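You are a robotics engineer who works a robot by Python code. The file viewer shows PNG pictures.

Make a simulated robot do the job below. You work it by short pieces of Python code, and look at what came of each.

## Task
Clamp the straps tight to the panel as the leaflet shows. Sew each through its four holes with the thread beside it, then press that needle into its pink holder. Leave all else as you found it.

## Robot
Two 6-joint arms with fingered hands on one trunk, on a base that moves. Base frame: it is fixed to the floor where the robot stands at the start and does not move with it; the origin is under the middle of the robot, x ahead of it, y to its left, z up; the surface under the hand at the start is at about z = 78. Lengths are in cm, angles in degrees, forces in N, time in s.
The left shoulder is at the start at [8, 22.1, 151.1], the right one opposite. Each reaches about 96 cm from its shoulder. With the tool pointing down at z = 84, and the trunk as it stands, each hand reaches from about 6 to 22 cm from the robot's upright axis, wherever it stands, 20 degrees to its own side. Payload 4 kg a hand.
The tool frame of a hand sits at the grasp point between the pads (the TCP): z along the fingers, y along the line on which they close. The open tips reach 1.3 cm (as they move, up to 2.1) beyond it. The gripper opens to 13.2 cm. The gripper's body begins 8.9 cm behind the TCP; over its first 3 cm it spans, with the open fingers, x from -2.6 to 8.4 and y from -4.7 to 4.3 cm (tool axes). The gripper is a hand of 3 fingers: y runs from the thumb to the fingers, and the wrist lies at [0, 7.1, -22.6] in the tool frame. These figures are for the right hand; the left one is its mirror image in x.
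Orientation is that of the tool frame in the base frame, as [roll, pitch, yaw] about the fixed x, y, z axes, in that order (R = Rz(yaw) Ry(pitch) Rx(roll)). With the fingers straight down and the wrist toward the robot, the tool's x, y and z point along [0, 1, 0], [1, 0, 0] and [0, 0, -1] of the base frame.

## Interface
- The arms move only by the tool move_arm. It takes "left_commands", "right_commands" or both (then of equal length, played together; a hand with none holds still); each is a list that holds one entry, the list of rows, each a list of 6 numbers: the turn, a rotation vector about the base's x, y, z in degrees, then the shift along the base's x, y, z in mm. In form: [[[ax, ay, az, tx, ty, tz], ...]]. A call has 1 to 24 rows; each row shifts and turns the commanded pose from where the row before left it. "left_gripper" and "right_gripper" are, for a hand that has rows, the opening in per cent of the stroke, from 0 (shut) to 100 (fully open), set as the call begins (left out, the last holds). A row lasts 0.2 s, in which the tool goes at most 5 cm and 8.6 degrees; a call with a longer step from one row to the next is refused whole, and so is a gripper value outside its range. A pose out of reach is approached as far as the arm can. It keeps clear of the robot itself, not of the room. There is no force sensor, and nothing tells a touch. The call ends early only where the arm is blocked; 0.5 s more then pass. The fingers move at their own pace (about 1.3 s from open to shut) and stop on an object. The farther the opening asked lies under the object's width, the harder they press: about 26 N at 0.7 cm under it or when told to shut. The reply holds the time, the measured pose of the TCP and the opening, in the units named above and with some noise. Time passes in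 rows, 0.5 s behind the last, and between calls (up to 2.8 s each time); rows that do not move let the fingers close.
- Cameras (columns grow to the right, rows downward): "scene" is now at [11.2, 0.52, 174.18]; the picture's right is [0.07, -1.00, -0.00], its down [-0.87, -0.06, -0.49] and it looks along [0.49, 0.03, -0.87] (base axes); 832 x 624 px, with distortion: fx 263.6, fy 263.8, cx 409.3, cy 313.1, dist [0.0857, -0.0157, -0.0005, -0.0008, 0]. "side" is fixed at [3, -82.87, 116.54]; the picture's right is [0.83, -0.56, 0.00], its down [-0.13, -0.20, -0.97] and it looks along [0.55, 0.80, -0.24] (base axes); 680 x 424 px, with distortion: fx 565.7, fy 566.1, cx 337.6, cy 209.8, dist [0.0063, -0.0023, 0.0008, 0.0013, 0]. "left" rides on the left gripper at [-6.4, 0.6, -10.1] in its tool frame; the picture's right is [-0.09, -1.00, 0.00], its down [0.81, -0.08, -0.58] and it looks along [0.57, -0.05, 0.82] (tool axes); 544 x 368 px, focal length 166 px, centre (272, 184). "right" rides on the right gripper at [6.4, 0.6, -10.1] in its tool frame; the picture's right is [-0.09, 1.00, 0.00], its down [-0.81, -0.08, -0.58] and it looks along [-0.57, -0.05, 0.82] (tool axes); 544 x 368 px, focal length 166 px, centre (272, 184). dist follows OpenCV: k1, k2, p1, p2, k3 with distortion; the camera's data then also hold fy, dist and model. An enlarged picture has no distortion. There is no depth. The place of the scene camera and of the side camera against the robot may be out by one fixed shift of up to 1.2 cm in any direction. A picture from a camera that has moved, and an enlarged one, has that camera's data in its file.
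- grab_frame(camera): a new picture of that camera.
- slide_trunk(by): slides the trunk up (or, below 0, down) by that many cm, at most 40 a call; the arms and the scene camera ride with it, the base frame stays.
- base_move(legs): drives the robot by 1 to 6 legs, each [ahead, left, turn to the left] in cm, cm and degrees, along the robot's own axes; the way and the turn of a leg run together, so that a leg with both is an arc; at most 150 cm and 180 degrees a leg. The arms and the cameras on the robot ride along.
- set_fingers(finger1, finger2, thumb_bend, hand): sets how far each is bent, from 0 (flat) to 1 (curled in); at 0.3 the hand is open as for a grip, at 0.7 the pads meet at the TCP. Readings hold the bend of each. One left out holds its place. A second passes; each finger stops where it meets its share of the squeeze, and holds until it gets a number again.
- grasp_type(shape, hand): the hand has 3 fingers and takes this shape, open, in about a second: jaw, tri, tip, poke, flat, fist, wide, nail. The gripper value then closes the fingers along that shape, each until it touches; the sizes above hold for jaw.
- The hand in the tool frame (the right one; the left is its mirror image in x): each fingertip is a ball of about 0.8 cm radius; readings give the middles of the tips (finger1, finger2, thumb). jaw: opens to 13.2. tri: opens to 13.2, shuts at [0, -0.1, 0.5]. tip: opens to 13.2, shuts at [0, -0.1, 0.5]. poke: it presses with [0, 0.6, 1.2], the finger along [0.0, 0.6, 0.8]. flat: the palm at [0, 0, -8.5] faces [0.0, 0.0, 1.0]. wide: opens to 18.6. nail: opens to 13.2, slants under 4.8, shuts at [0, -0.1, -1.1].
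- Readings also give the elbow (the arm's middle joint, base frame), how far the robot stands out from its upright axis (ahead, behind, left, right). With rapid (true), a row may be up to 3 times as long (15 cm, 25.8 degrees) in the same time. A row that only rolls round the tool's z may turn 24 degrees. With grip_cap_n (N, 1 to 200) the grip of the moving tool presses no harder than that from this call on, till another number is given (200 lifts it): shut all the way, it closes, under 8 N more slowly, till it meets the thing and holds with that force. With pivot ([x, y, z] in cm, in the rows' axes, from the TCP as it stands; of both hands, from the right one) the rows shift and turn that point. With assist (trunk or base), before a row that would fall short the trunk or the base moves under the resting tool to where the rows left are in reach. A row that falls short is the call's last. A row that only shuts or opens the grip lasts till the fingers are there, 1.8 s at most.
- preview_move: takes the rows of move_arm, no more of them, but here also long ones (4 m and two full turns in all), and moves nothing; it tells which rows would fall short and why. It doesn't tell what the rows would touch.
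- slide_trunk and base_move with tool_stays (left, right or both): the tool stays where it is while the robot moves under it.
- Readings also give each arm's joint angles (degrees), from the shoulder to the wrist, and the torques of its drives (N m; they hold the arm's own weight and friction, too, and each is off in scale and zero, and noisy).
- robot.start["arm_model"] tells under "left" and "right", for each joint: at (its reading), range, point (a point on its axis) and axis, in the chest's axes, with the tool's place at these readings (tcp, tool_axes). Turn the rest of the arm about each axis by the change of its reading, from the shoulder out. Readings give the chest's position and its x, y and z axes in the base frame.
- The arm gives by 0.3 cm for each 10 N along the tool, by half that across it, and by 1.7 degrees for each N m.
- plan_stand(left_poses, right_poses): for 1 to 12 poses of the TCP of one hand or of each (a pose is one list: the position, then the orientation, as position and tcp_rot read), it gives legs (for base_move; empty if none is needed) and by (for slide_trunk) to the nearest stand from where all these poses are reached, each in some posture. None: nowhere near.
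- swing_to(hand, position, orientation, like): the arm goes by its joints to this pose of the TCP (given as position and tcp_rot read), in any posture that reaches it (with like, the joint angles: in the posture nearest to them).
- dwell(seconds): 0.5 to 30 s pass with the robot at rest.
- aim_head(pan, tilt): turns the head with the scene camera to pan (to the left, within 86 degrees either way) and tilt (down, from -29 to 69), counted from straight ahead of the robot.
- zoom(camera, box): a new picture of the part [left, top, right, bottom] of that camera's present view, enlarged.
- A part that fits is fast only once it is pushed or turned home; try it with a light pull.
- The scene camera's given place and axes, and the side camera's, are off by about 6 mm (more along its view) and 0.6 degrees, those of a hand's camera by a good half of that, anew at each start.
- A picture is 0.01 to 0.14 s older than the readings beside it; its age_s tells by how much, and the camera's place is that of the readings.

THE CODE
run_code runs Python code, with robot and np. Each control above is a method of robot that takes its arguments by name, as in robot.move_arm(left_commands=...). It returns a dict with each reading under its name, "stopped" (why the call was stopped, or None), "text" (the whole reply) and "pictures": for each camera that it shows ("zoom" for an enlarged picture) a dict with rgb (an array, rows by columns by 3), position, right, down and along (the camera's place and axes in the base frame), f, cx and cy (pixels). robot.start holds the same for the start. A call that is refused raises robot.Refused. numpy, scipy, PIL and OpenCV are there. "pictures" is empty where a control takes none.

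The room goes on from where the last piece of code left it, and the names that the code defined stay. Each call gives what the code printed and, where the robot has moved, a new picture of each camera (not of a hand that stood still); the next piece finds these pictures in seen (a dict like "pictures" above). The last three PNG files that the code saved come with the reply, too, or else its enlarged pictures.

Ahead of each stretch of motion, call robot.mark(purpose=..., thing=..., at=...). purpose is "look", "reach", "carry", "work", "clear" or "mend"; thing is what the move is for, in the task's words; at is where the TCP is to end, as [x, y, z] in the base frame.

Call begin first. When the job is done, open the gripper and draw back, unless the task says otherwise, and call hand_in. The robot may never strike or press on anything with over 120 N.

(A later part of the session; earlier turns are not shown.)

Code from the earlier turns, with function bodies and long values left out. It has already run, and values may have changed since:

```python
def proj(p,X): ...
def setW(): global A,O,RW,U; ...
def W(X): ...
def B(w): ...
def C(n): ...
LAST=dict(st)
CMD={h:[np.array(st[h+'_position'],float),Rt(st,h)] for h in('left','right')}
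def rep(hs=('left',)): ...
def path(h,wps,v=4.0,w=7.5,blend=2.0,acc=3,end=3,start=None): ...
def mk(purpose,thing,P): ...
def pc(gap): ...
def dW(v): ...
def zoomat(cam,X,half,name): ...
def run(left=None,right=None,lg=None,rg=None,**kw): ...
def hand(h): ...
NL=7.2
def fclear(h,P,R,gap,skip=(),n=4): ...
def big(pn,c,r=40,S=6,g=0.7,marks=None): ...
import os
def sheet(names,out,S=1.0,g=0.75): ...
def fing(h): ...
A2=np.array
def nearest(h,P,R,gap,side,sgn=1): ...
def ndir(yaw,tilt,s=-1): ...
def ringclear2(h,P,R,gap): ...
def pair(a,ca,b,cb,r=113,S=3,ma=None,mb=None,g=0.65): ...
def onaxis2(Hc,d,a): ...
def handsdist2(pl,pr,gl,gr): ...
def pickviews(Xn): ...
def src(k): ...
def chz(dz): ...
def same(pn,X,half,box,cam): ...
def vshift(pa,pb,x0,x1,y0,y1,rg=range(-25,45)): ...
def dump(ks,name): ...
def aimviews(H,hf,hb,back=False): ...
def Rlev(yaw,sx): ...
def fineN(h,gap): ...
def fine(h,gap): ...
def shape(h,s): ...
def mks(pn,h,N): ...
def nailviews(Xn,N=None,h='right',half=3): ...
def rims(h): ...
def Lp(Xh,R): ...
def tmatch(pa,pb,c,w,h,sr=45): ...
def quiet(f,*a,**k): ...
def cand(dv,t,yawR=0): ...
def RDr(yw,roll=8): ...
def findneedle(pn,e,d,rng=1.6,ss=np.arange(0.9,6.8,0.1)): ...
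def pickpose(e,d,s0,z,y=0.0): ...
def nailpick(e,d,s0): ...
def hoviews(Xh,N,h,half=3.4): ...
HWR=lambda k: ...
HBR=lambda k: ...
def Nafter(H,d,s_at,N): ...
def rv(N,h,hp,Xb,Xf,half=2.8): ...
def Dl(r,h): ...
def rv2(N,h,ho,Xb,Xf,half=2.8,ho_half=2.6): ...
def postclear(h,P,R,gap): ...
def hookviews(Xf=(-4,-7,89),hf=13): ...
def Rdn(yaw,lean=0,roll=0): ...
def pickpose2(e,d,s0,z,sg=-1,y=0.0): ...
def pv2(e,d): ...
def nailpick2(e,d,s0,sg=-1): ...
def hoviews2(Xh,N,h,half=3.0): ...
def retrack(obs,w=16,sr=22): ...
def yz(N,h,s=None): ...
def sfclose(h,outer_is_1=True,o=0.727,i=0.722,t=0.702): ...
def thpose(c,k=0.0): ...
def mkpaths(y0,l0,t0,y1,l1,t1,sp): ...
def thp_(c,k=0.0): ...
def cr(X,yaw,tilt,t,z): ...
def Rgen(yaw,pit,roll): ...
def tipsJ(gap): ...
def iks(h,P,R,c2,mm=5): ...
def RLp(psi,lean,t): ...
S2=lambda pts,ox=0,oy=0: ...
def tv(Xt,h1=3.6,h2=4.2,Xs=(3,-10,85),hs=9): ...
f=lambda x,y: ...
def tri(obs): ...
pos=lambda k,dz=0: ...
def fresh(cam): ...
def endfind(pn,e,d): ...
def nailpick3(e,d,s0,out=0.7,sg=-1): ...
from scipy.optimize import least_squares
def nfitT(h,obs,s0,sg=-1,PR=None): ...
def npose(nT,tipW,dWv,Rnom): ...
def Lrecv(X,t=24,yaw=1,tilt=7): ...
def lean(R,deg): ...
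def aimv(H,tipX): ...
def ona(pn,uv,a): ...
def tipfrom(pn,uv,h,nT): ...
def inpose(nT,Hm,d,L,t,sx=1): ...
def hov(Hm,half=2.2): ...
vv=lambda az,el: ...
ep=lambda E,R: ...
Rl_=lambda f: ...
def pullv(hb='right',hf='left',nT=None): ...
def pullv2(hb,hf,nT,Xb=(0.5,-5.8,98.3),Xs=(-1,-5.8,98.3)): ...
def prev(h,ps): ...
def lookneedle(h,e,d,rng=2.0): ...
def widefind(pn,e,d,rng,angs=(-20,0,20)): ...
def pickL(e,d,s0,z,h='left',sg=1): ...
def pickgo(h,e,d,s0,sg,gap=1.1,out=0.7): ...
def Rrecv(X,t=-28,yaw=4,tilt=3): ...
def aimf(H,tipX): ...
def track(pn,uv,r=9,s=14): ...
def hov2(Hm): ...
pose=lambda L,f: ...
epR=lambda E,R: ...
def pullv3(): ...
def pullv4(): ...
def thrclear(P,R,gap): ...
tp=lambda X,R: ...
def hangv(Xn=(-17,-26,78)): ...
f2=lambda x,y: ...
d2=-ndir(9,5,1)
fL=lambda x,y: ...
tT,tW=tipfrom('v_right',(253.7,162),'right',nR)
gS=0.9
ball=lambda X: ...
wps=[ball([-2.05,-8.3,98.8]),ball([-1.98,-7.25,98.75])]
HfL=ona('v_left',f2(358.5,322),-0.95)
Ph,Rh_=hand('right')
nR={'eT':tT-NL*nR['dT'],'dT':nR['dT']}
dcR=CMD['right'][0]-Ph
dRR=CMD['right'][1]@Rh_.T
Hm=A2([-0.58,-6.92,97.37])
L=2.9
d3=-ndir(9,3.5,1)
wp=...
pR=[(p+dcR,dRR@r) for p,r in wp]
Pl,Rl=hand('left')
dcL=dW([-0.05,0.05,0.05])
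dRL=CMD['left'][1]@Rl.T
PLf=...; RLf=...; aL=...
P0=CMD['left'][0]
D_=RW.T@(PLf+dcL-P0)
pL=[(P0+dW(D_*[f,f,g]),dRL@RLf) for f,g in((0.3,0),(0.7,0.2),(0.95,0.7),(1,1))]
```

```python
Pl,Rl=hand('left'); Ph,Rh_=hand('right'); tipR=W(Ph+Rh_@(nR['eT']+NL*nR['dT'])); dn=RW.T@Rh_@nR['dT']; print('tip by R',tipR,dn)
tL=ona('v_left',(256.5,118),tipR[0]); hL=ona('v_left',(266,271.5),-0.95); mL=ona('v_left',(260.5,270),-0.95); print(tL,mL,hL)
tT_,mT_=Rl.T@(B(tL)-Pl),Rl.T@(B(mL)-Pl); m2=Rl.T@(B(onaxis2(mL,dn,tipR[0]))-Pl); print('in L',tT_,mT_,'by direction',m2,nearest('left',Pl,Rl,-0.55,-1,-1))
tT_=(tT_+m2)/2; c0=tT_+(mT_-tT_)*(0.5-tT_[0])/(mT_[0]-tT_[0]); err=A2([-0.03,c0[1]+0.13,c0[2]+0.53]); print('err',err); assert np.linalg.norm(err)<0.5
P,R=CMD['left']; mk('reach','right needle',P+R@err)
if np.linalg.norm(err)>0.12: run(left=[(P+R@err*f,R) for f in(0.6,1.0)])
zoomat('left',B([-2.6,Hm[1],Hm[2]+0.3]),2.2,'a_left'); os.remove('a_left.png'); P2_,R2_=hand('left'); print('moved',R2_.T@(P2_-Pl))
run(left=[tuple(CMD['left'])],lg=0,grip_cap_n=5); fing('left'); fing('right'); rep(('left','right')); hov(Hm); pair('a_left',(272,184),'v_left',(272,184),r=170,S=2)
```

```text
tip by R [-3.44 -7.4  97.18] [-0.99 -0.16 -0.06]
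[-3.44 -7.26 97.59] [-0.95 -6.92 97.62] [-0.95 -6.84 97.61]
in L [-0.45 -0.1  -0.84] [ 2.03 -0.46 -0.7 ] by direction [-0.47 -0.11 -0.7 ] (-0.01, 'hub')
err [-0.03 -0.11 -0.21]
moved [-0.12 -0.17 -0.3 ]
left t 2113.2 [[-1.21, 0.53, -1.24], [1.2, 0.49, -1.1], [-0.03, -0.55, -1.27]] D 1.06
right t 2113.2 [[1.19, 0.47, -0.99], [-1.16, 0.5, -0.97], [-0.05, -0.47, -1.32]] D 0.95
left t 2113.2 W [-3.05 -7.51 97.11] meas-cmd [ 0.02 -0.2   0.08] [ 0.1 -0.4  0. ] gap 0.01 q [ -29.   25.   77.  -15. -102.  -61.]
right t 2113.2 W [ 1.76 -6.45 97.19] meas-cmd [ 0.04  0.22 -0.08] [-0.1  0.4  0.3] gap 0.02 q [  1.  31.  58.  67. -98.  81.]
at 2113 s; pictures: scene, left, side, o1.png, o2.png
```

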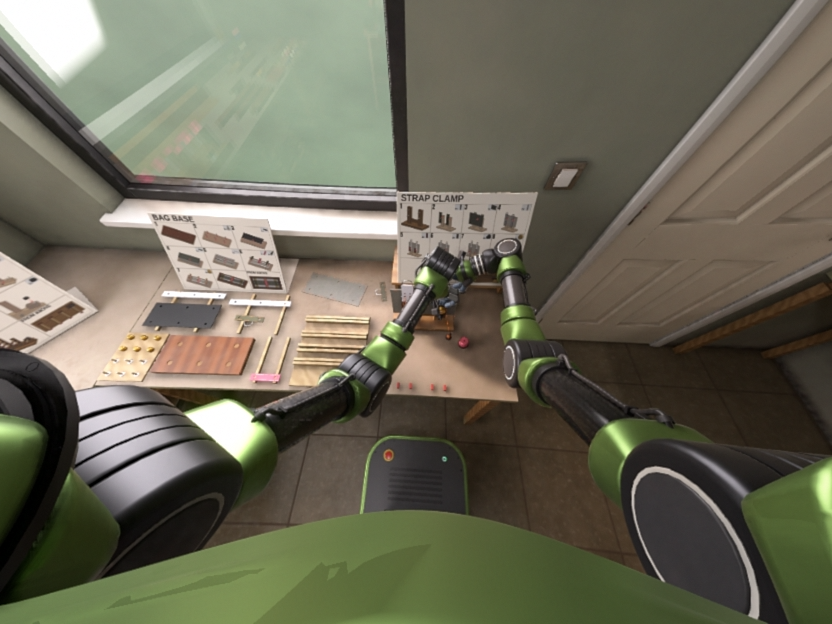

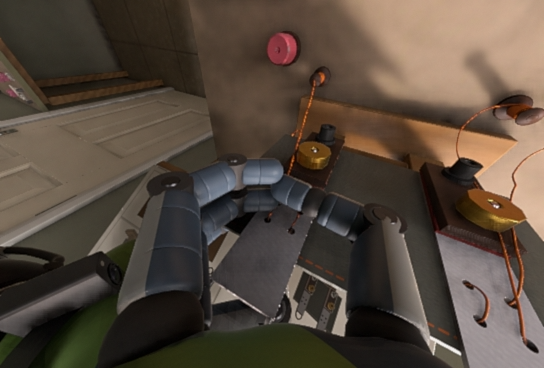

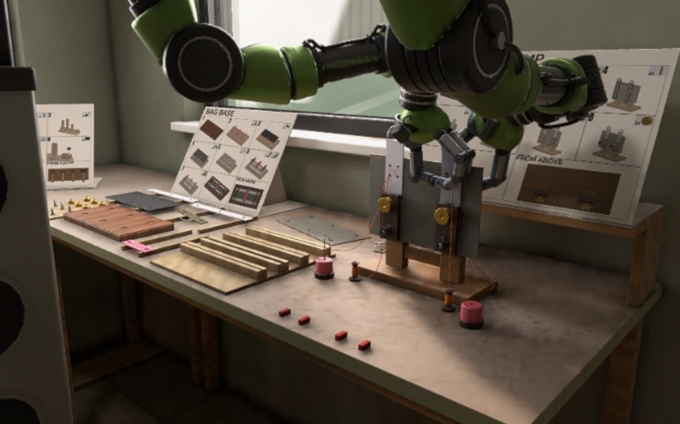

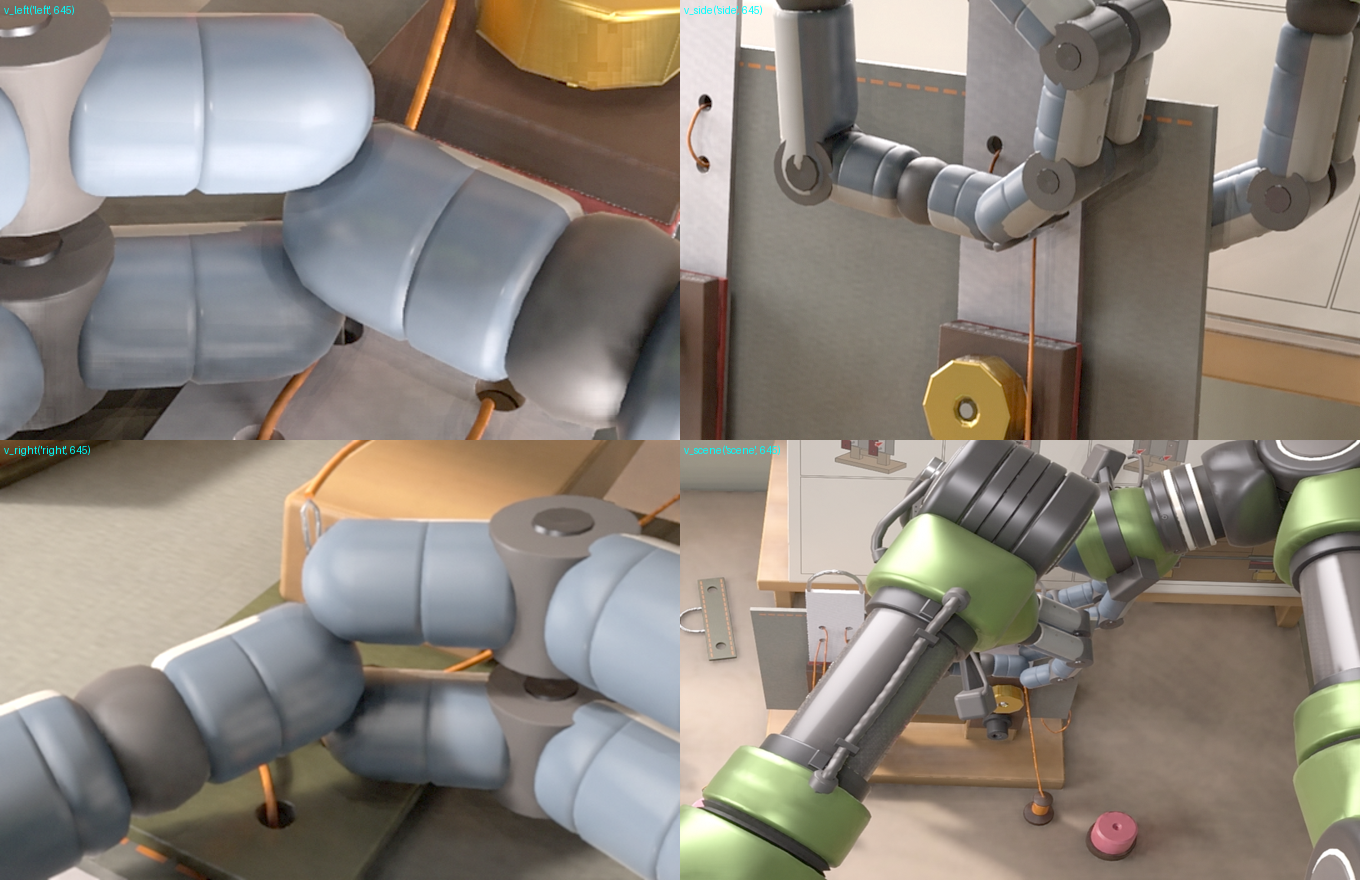

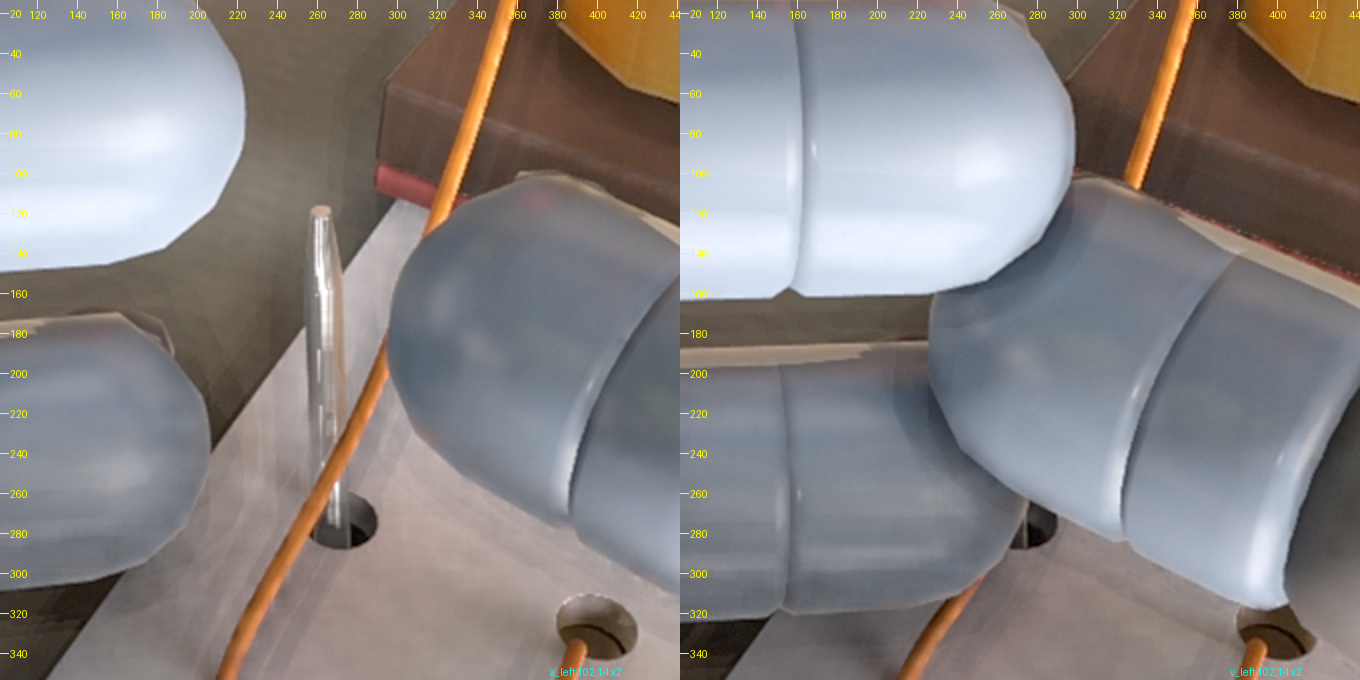

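```python
Pl,Rl=hand('left'); Xs=Pl+Rl@[0.5,0,-0.4]; fresh('side'); zoomat('side',Xs,1.0,'a_side'); os.remove('a_side.png')
print(ona('a_left',(273,273.5),-0.95),ona('a_left',(399,326),-0.95),'model lo/li',HWR('lo'),HWR('li'))
c=C('a_left'); 
def rs(x): return np.r_[proj(c,B(A2(HWR('lo'))+x))-[273,273.5],proj(c,B(A2(HWR('li'))+x))-[399,326]]
s=least_squares(rs,np.zeros(3)); print('offset',s.x,s.fun)
mL=ona('a_left',(267,272),-0.95+s.x[0]); print('mouth in L',R2_.T@(B(mL)-P2_), 'without offset',R2_.T@(B(ona('a_left',(267,272),-0.95))-P2_))
ms=[np.array([Pl+Rl@A2([x,-0.13,-0.37]) for x in(-0.4,0,0.8,2.0)])]; big('a_side',(340,212),r=85,S=5,g=0.55,marks=ms).save('o2.png')
```

```text
[-0.95 -6.77 97.58] [-0.95 -4.99 97.55] model lo/li [-0.95 -6.75 97.48] [-0.95 -4.95 97.44]
offset [ 0.14 -0.06 -0.01] [-0.02  0.05  0.02 -0.05]
mouth in L [ 2.27 -0.37 -0.28] without offset [ 2.15 -0.36 -0.42]
at 2113 s; pictures: o2.png
```

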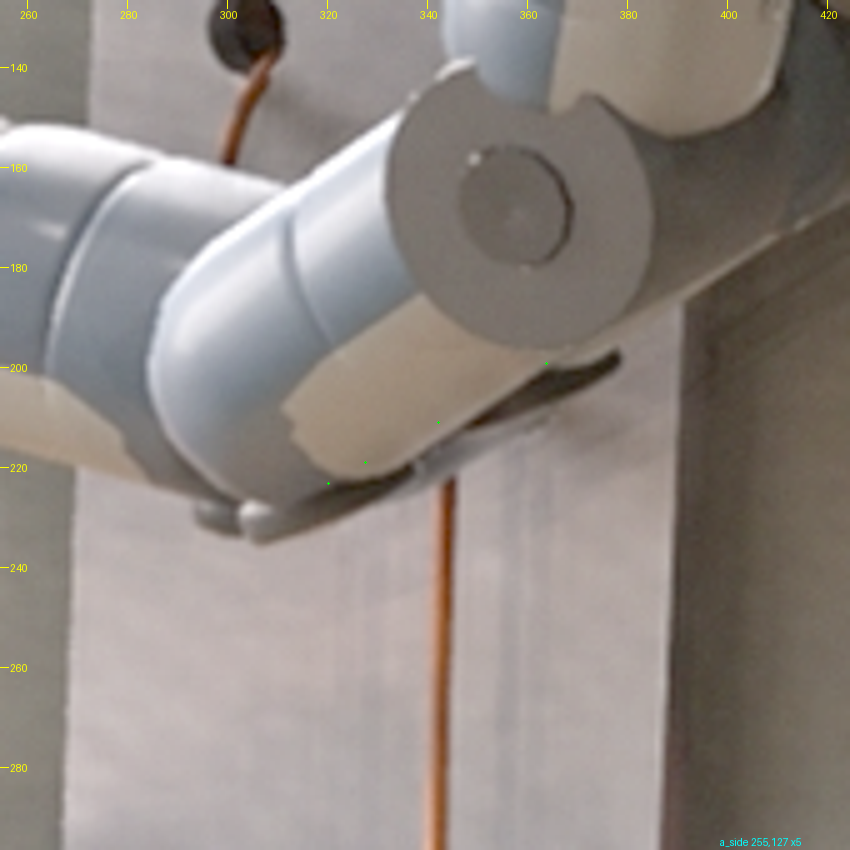

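```python
P,R=CMD['left']; err=A2([0.08,-0.03,0.25]); mk('mend','right needle',P+R@err)
run(left=[(P,R)]*2+[(P+R@err*f,R) for f in(0.6,1.0)],lg=pc(0.6)); P2_,R2_=hand('left'); print('moved',R2_.T@(P2_-Pl)); zoomat('left',B([-2.6,Hm[1],Hm[2]+0.3]),2.2,'a_left'); zoomat('side',Xs,1.0,'a_side')
run(left=[tuple(CMD['left'])],lg=0,grip_cap_n=5); fing('left'); fing('right'); rep(('left','right')); zoomat('side',Xs,1.0,'b_side'); [os.remove(n+'.png') for n in('a_left','a_side','b_side')]
pair('a_side',(340,212),'b_side',(340,212),r=68,S=5,g=0.55); os.rename('o2.png','o1.png'); big('a_left',(272,220),r=140,S=3,g=0.6).save('o2.png')
```

```text
moved [ 0.14 -0.01  0.26]
left t 2115.7 [[-1.25, 0.48, -1.16], [1.19, 0.54, -1.19], [-0.04, -0.56, -1.22]] D 1.07
right t 2115.7 [[1.19, 0.47, -0.99], [-1.16, 0.5, -0.97], [-0.05, -0.47, -1.32]] D 0.95
left t 2115.7 W [-2.87 -7.53 96.96] meas-cmd [ 0.09 -0.14  0.16] [ 0.1 -0.4  0. ] gap 0.01 q [ -29.   25.   76.  -15. -102.  -61.]
right t 2115.7 W [ 1.76 -6.45 97.19] meas-cmd [ 0.04  0.22 -0.08] [-0.1  0.4  0.3] gap 0.02 q [  1.  31.  57.  67. -98.  81.]
at 2116 s; pictures: scene, side, o1.png, o2.png
```

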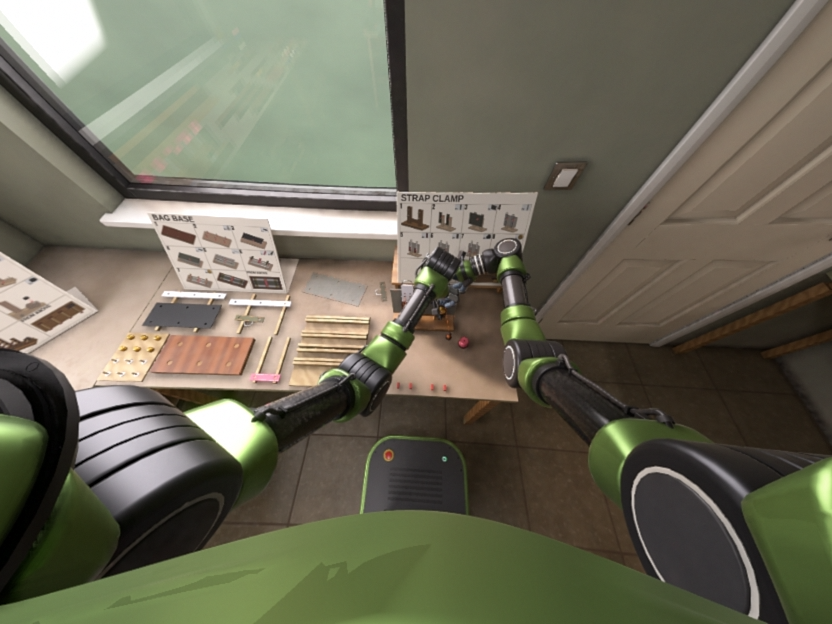

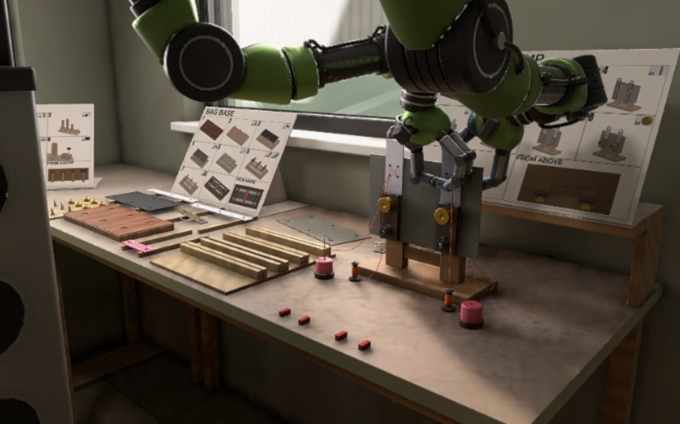

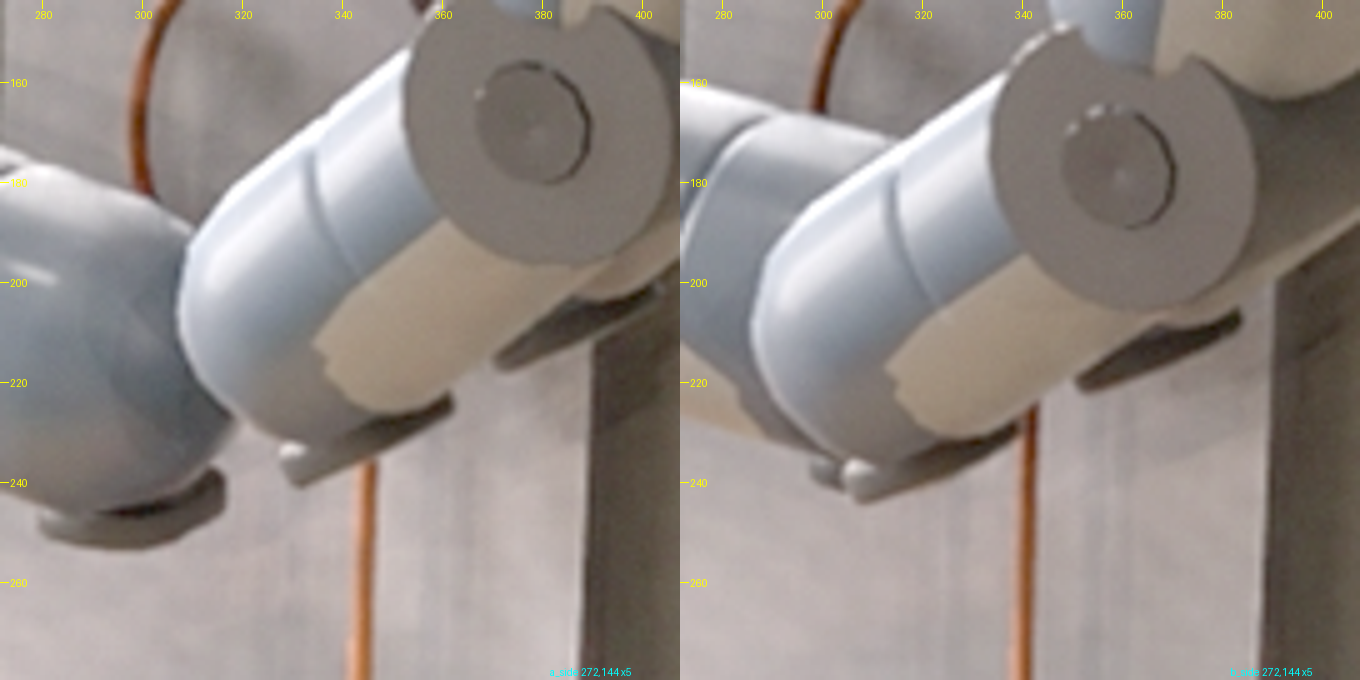

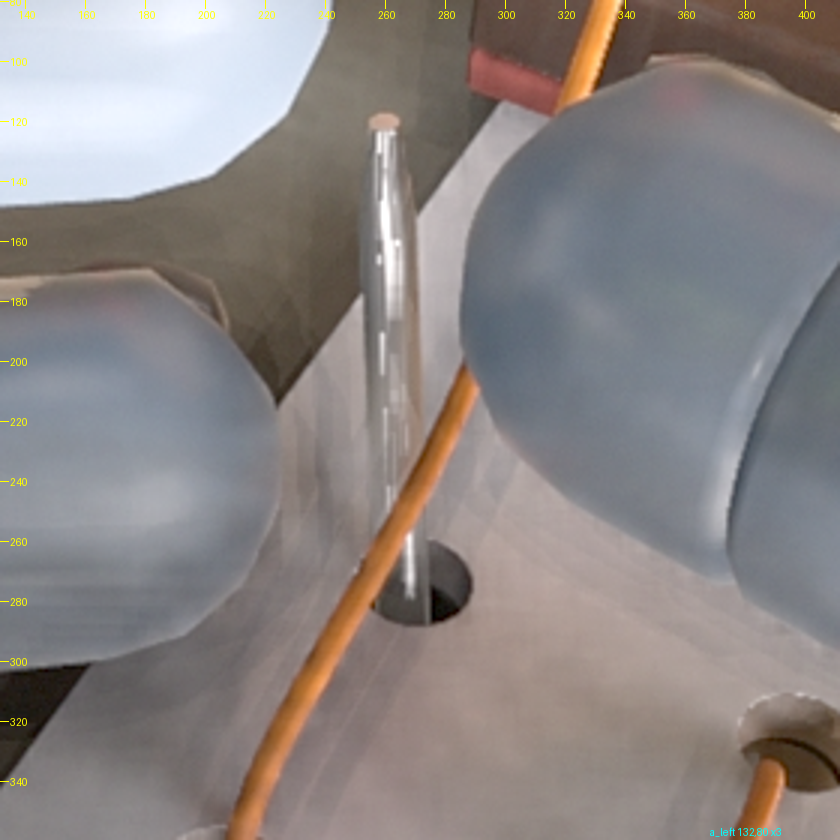

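```python
P,R=CMD['left']; dp=A2([-0.99,-0.13,-0.03]); Pl0=hand('left')[0]; mk('work','right needle',P+dW(dp)*1.17)
run(left=[(P,R)]*3+[(P+dW(dp)*1.17*f,R) for f in(0.25,0.6,0.88,1.0)],right=[tuple(CMD['right'])],rg=pc(0.6)); fing('left'); fing('right'); rep(('left','right')); print('moved',RW.T@(hand('left')[0]-Pl0)); hov(Hm)
Ph,Rh_=hand('right'); print([proj(C('v_right'),Ph+Rh_@A2([x,-0.14,z])).round() for x,z in((0.85,-0.38),(0.85,-0.08),(-1.95,-0.38))]); zoomat('side',hand('left')[0]+hand('left')[1]@[1.2,0,-0.4],1.0,'b_side'); os.remove('b_side.png')
ms=[np.array([Ph+Rh_@A2([x,-0.14,-0.38]) for x in(0.85,0,-1.2,-1.95)])]; pair('v_right',(272,184),'b_side',(340,212),r=113,S=3,ma=ms,g=0.6)
```

```text
left t 2118.0 [[-1.25, 0.48, -1.16], [1.17, 0.43, -1.1], [0.03, -0.53, -1.49]] D 0.98
right t 2118.0 [[1.2, 1.09, -0.98], [-1.16, 1.13, -1.05], [0.0, -1.21, -1.2]] D 2.32
left t 2118.0 W [-4.06 -7.73 96.78] meas-cmd [ 0.06 -0.19  0.01] [ 0.1 -0.4  0. ] gap 0.01 q [ -30.   24.   79.  -15. -103.  -60.]
right t 2118.0 W [ 1.75 -6.45 97.19] meas-cmd [ 0.03  0.23 -0.08] [-0.1  0.4  0.3] gap 0.56 q [  1.  31.  57.  67. -98.  81.]
moved [-1.13 -0.2  -0.16]
[array([255., 116.]), array([255., 107.]), array([269., 250.])]
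at 2118 s; pictures: scene, right, left, side, o1.png, o2.png
```

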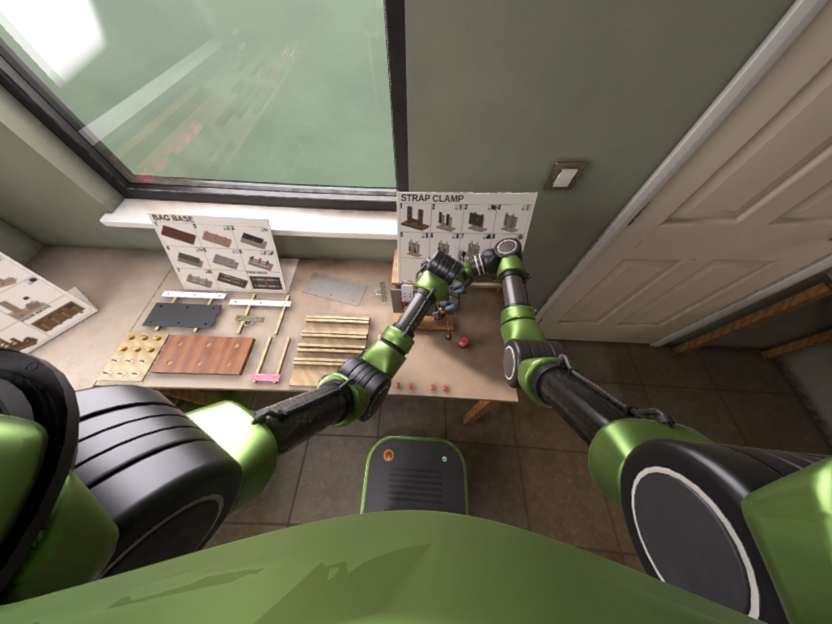

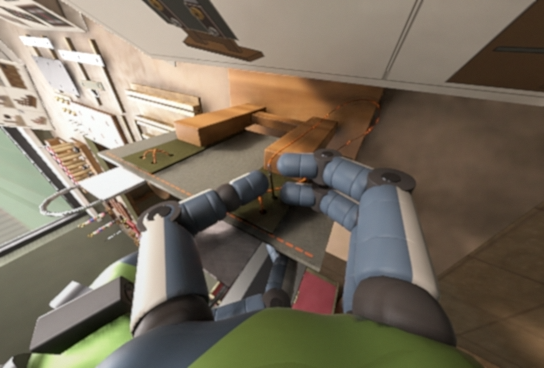

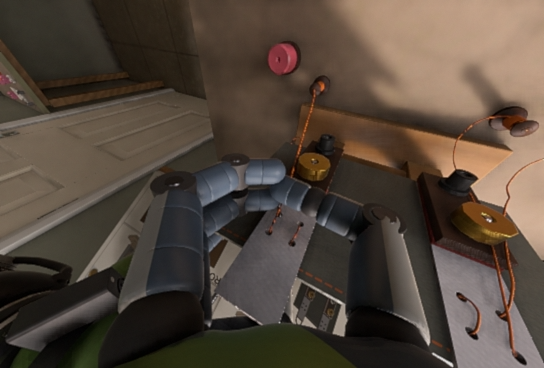

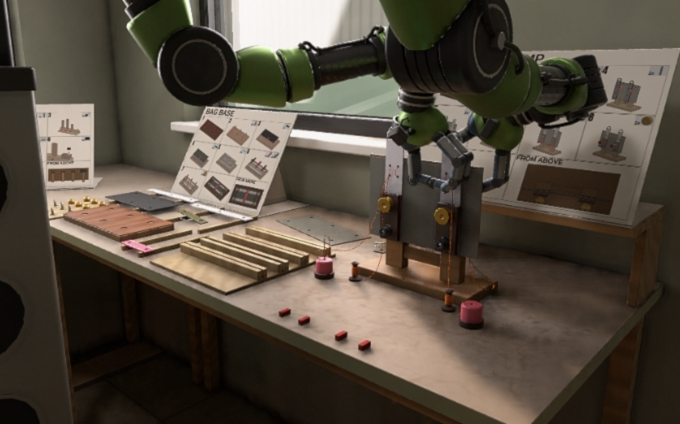

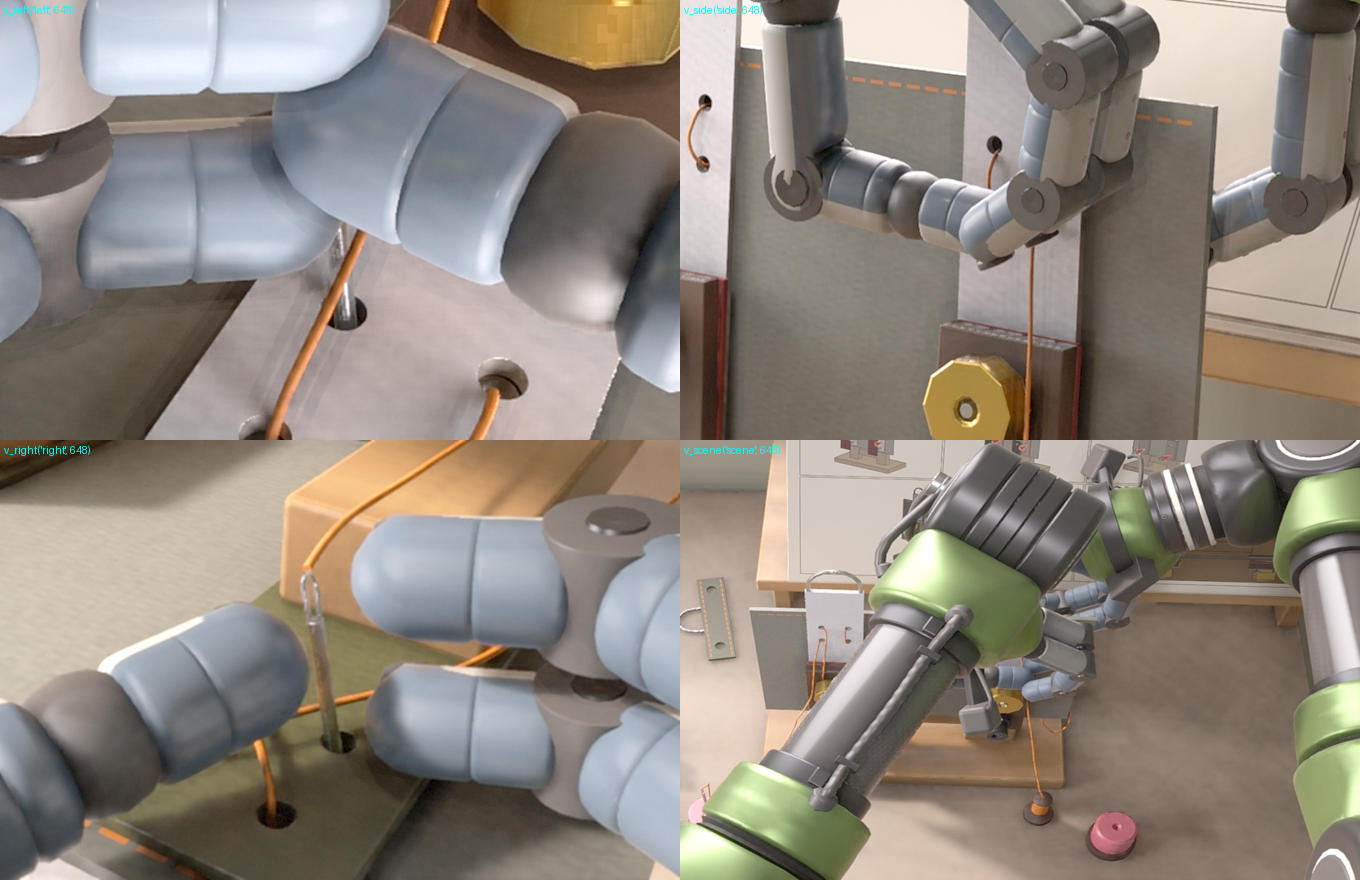

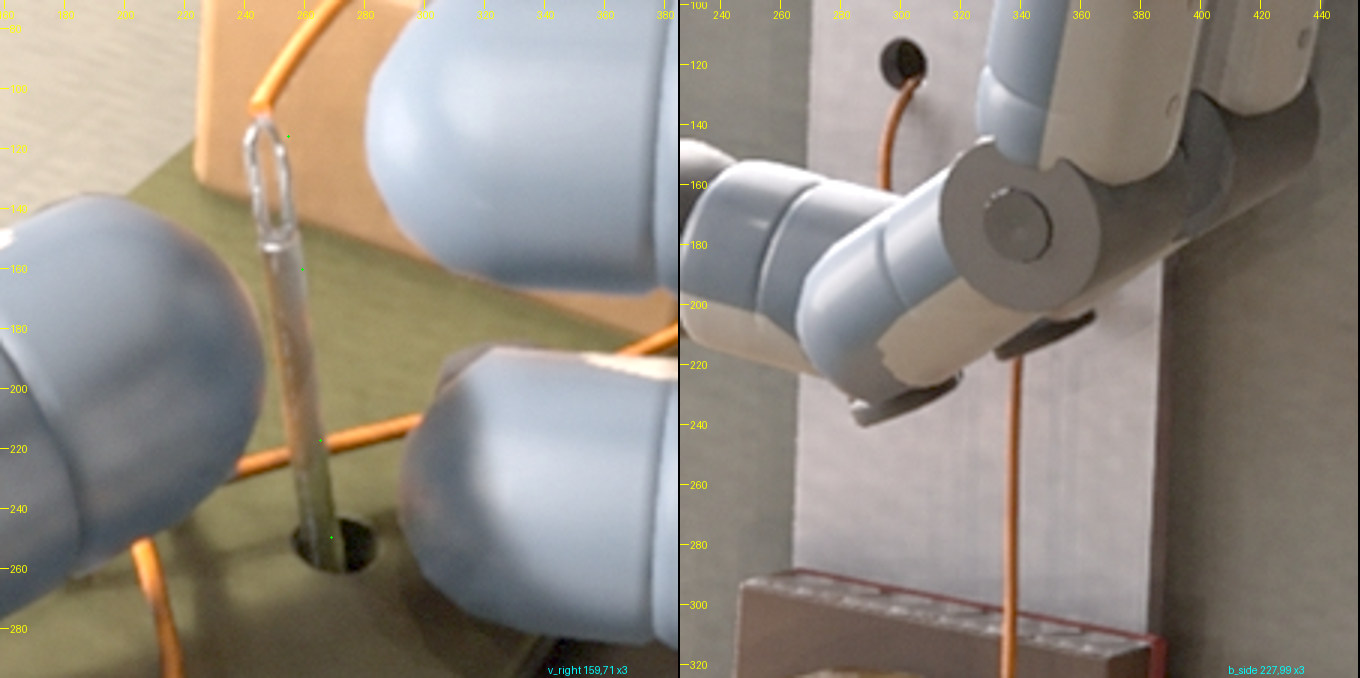

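```python
P,R=CMD['right']; Pn=P+R@[0,-0.1,0.27]; mk('work','right needle',Pn); Ph0=hand('right')[0]
run(right=[(P+(Pn-P)*0.6,R),(Pn,R)]); Ph,Rh_=hand('right'); print('moved',Rh_.T@(Ph-Ph0)); zoomat('right',B([1.5,Hm[1],Hm[2]+0.3]),2.4,'a_right')
run(right=[(Pn,R)],rg=0,grip_cap_n=5); fing('right'); fing('left'); zoomat('right',B([1.5,Hm[1],Hm[2]+0.3]),2.4,'b_right'); zoomat('left',B([-2.0,Hm[1],Hm[2]+0.3]),2.2,'b_left'); zoomat('side',Ph,2,'b_side')
nm=['a_right','b_right','b_left','b_side']; [os.remove(n+'.png') for n in nm]; sheet(nm,'o1.png',g=0.6)
ms=[np.array([Ph+Rh_@A2([x,-0.14,-0.38]) for x in(0.85,0,-1.2,-1.95)])]; pair('a_right',(272,184),'b_right',(272,184),r=113,S=3,ma=ms,mb=ms,g=0.6)
```

```text
moved [ 0.06 -0.02  0.24]
right t 2119.8 [[1.21, 0.65, -1.12], [-1.16, 0.6, -1.08], [-0.01, -0.64, -1.35]] D 1.27
left t 2119.8 [[-1.25, 0.48, -1.16], [1.17, 0.43, -1.1], [-0.01, -0.4, -1.4]] D 0.85
at 2120 s; pictures: scene, right, side, o1.png, o2.png
```

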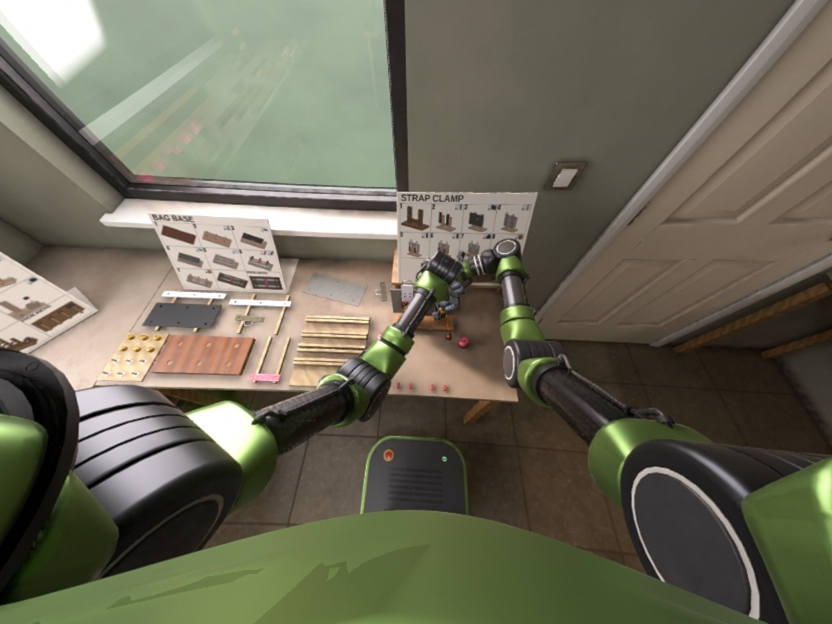

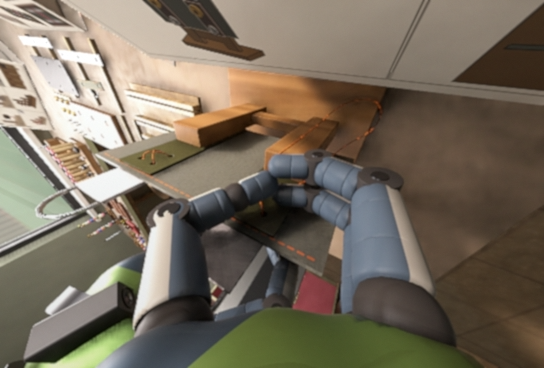

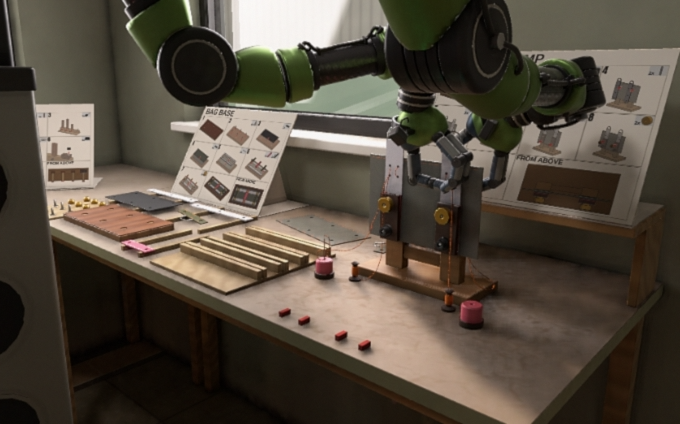

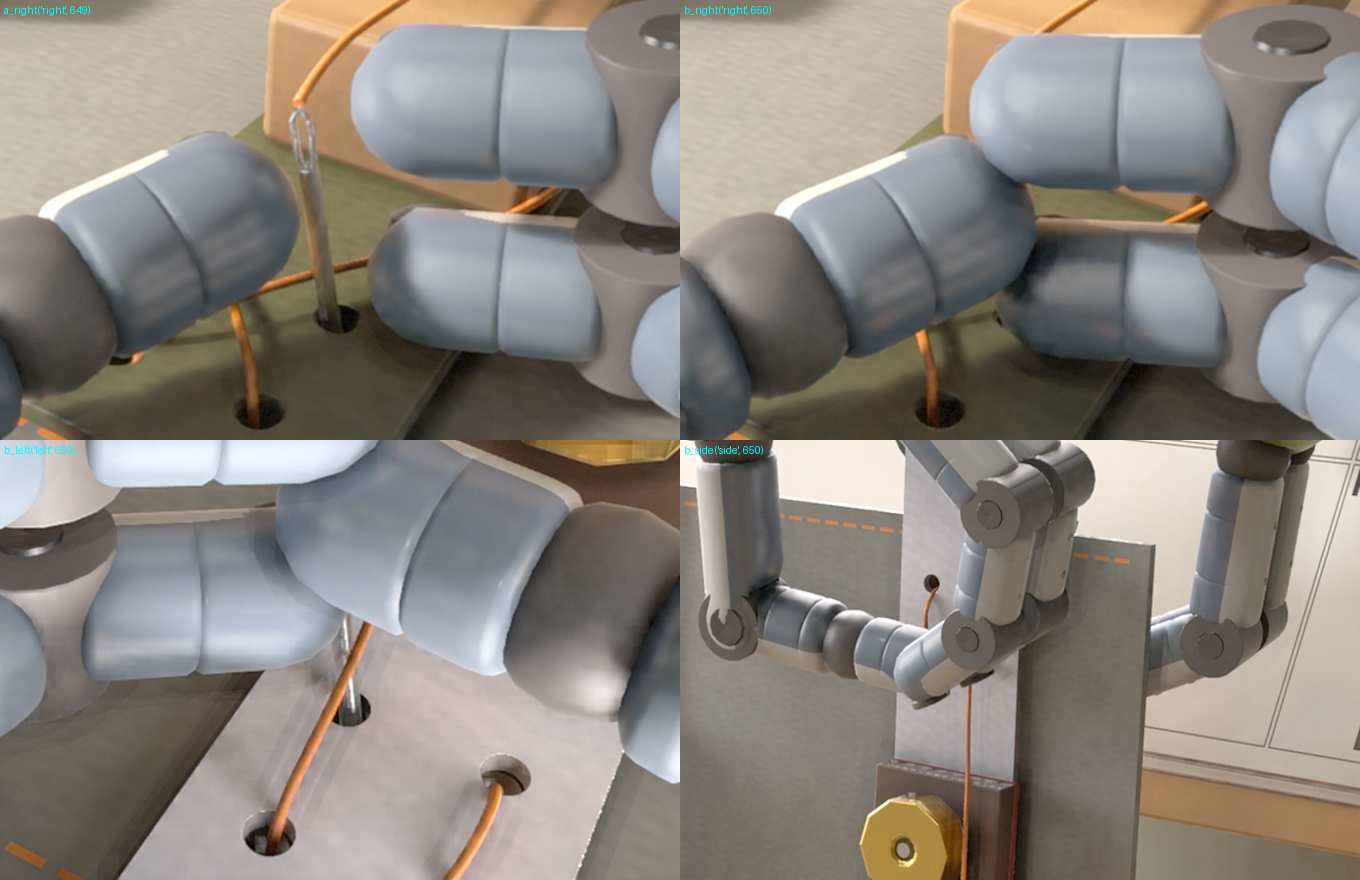

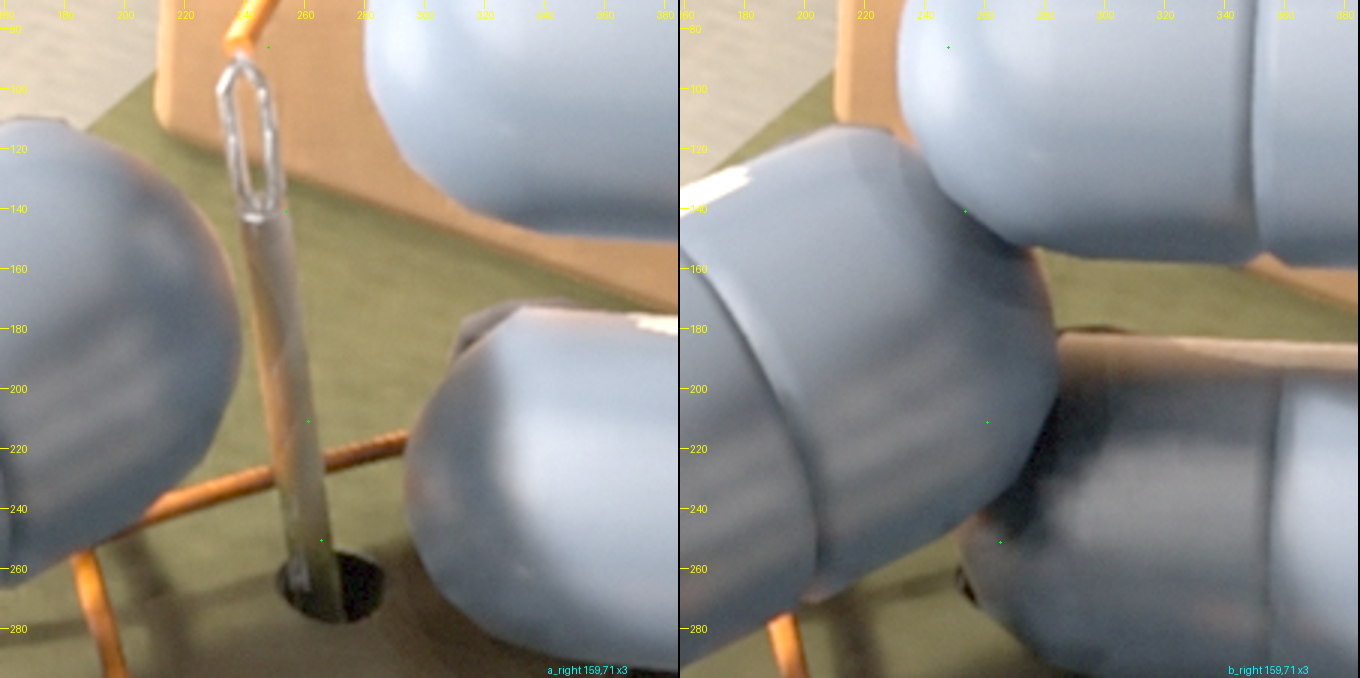

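```python
P,R=CMD['left']; Pn=P-dW(dp)*1.15+R@[0,0.0,0.04]; mk('reach','right needle',Pn)
run(left=[(P,R)]*2+[(P+(Pn-P)*f,R) for f in(0.3,0.7,1.0)],lg=pc(0.5)); Pl,Rl=hand('left'); zoomat('left',B([-2.8,Hm[1],Hm[2]+0.3]),2.4,'a_left'); zoomat('side',Pl+Rl@[0.2,0,-0.4],1.0,'a_side')
run(left=[(Pn,R)],lg=0,grip_cap_n=6); fing('left'); fing('right'); rep(('left',)); zoomat('side',Pl+Rl@[0.2,0,-0.4],1.0,'b_side'); zoomat('left',B([-2.8,Hm[1],Hm[2]+0.3]),2.4,'b_left'); [os.remove(n+'.png') for n in('a_left','a_side','b_side','b_left')]
ms=[np.array([Pl+Rl@A2([x,-0.13,-0.5]) for x in(-1.6,-0.4,0.8,2.1)])]; print([proj(C('a_left'),m).round() for m in ms[0]])
pair('a_side',(340,212),'b_side',(340,212),r=85,S=4,g=0.55); os.rename('o2.png','o1.png'); pair('a_left',(272,184),'b_left',(272,184),r=170,S=2,ma=ms,mb=ms,g=0.6)
```

```text
left t 2122.6 [[-1.12, 0.79, -1.12], [1.19, 0.67, -1.22], [-0.01, -0.68, -1.28]] D 1.41
right t 2122.6 [[1.16, 0.58, -1.2], [-1.15, 0.49, -1.08], [0.02, -0.48, -1.29]] D 1.01
left t 2122.6 W [-2.98 -7.58 96.7 ] meas-cmd [-0.01 -0.18 -0.07] [ 0.1 -0.4  0.1] gap 0.0 q [ -29.   25.   77.  -15. -102.  -61.]
[array([281.,  32.]), array([270., 113.]), array([260., 185.]), array([250., 254.])]
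at 2123 s; pictures: scene, left, side, o1.png, o2.png
```

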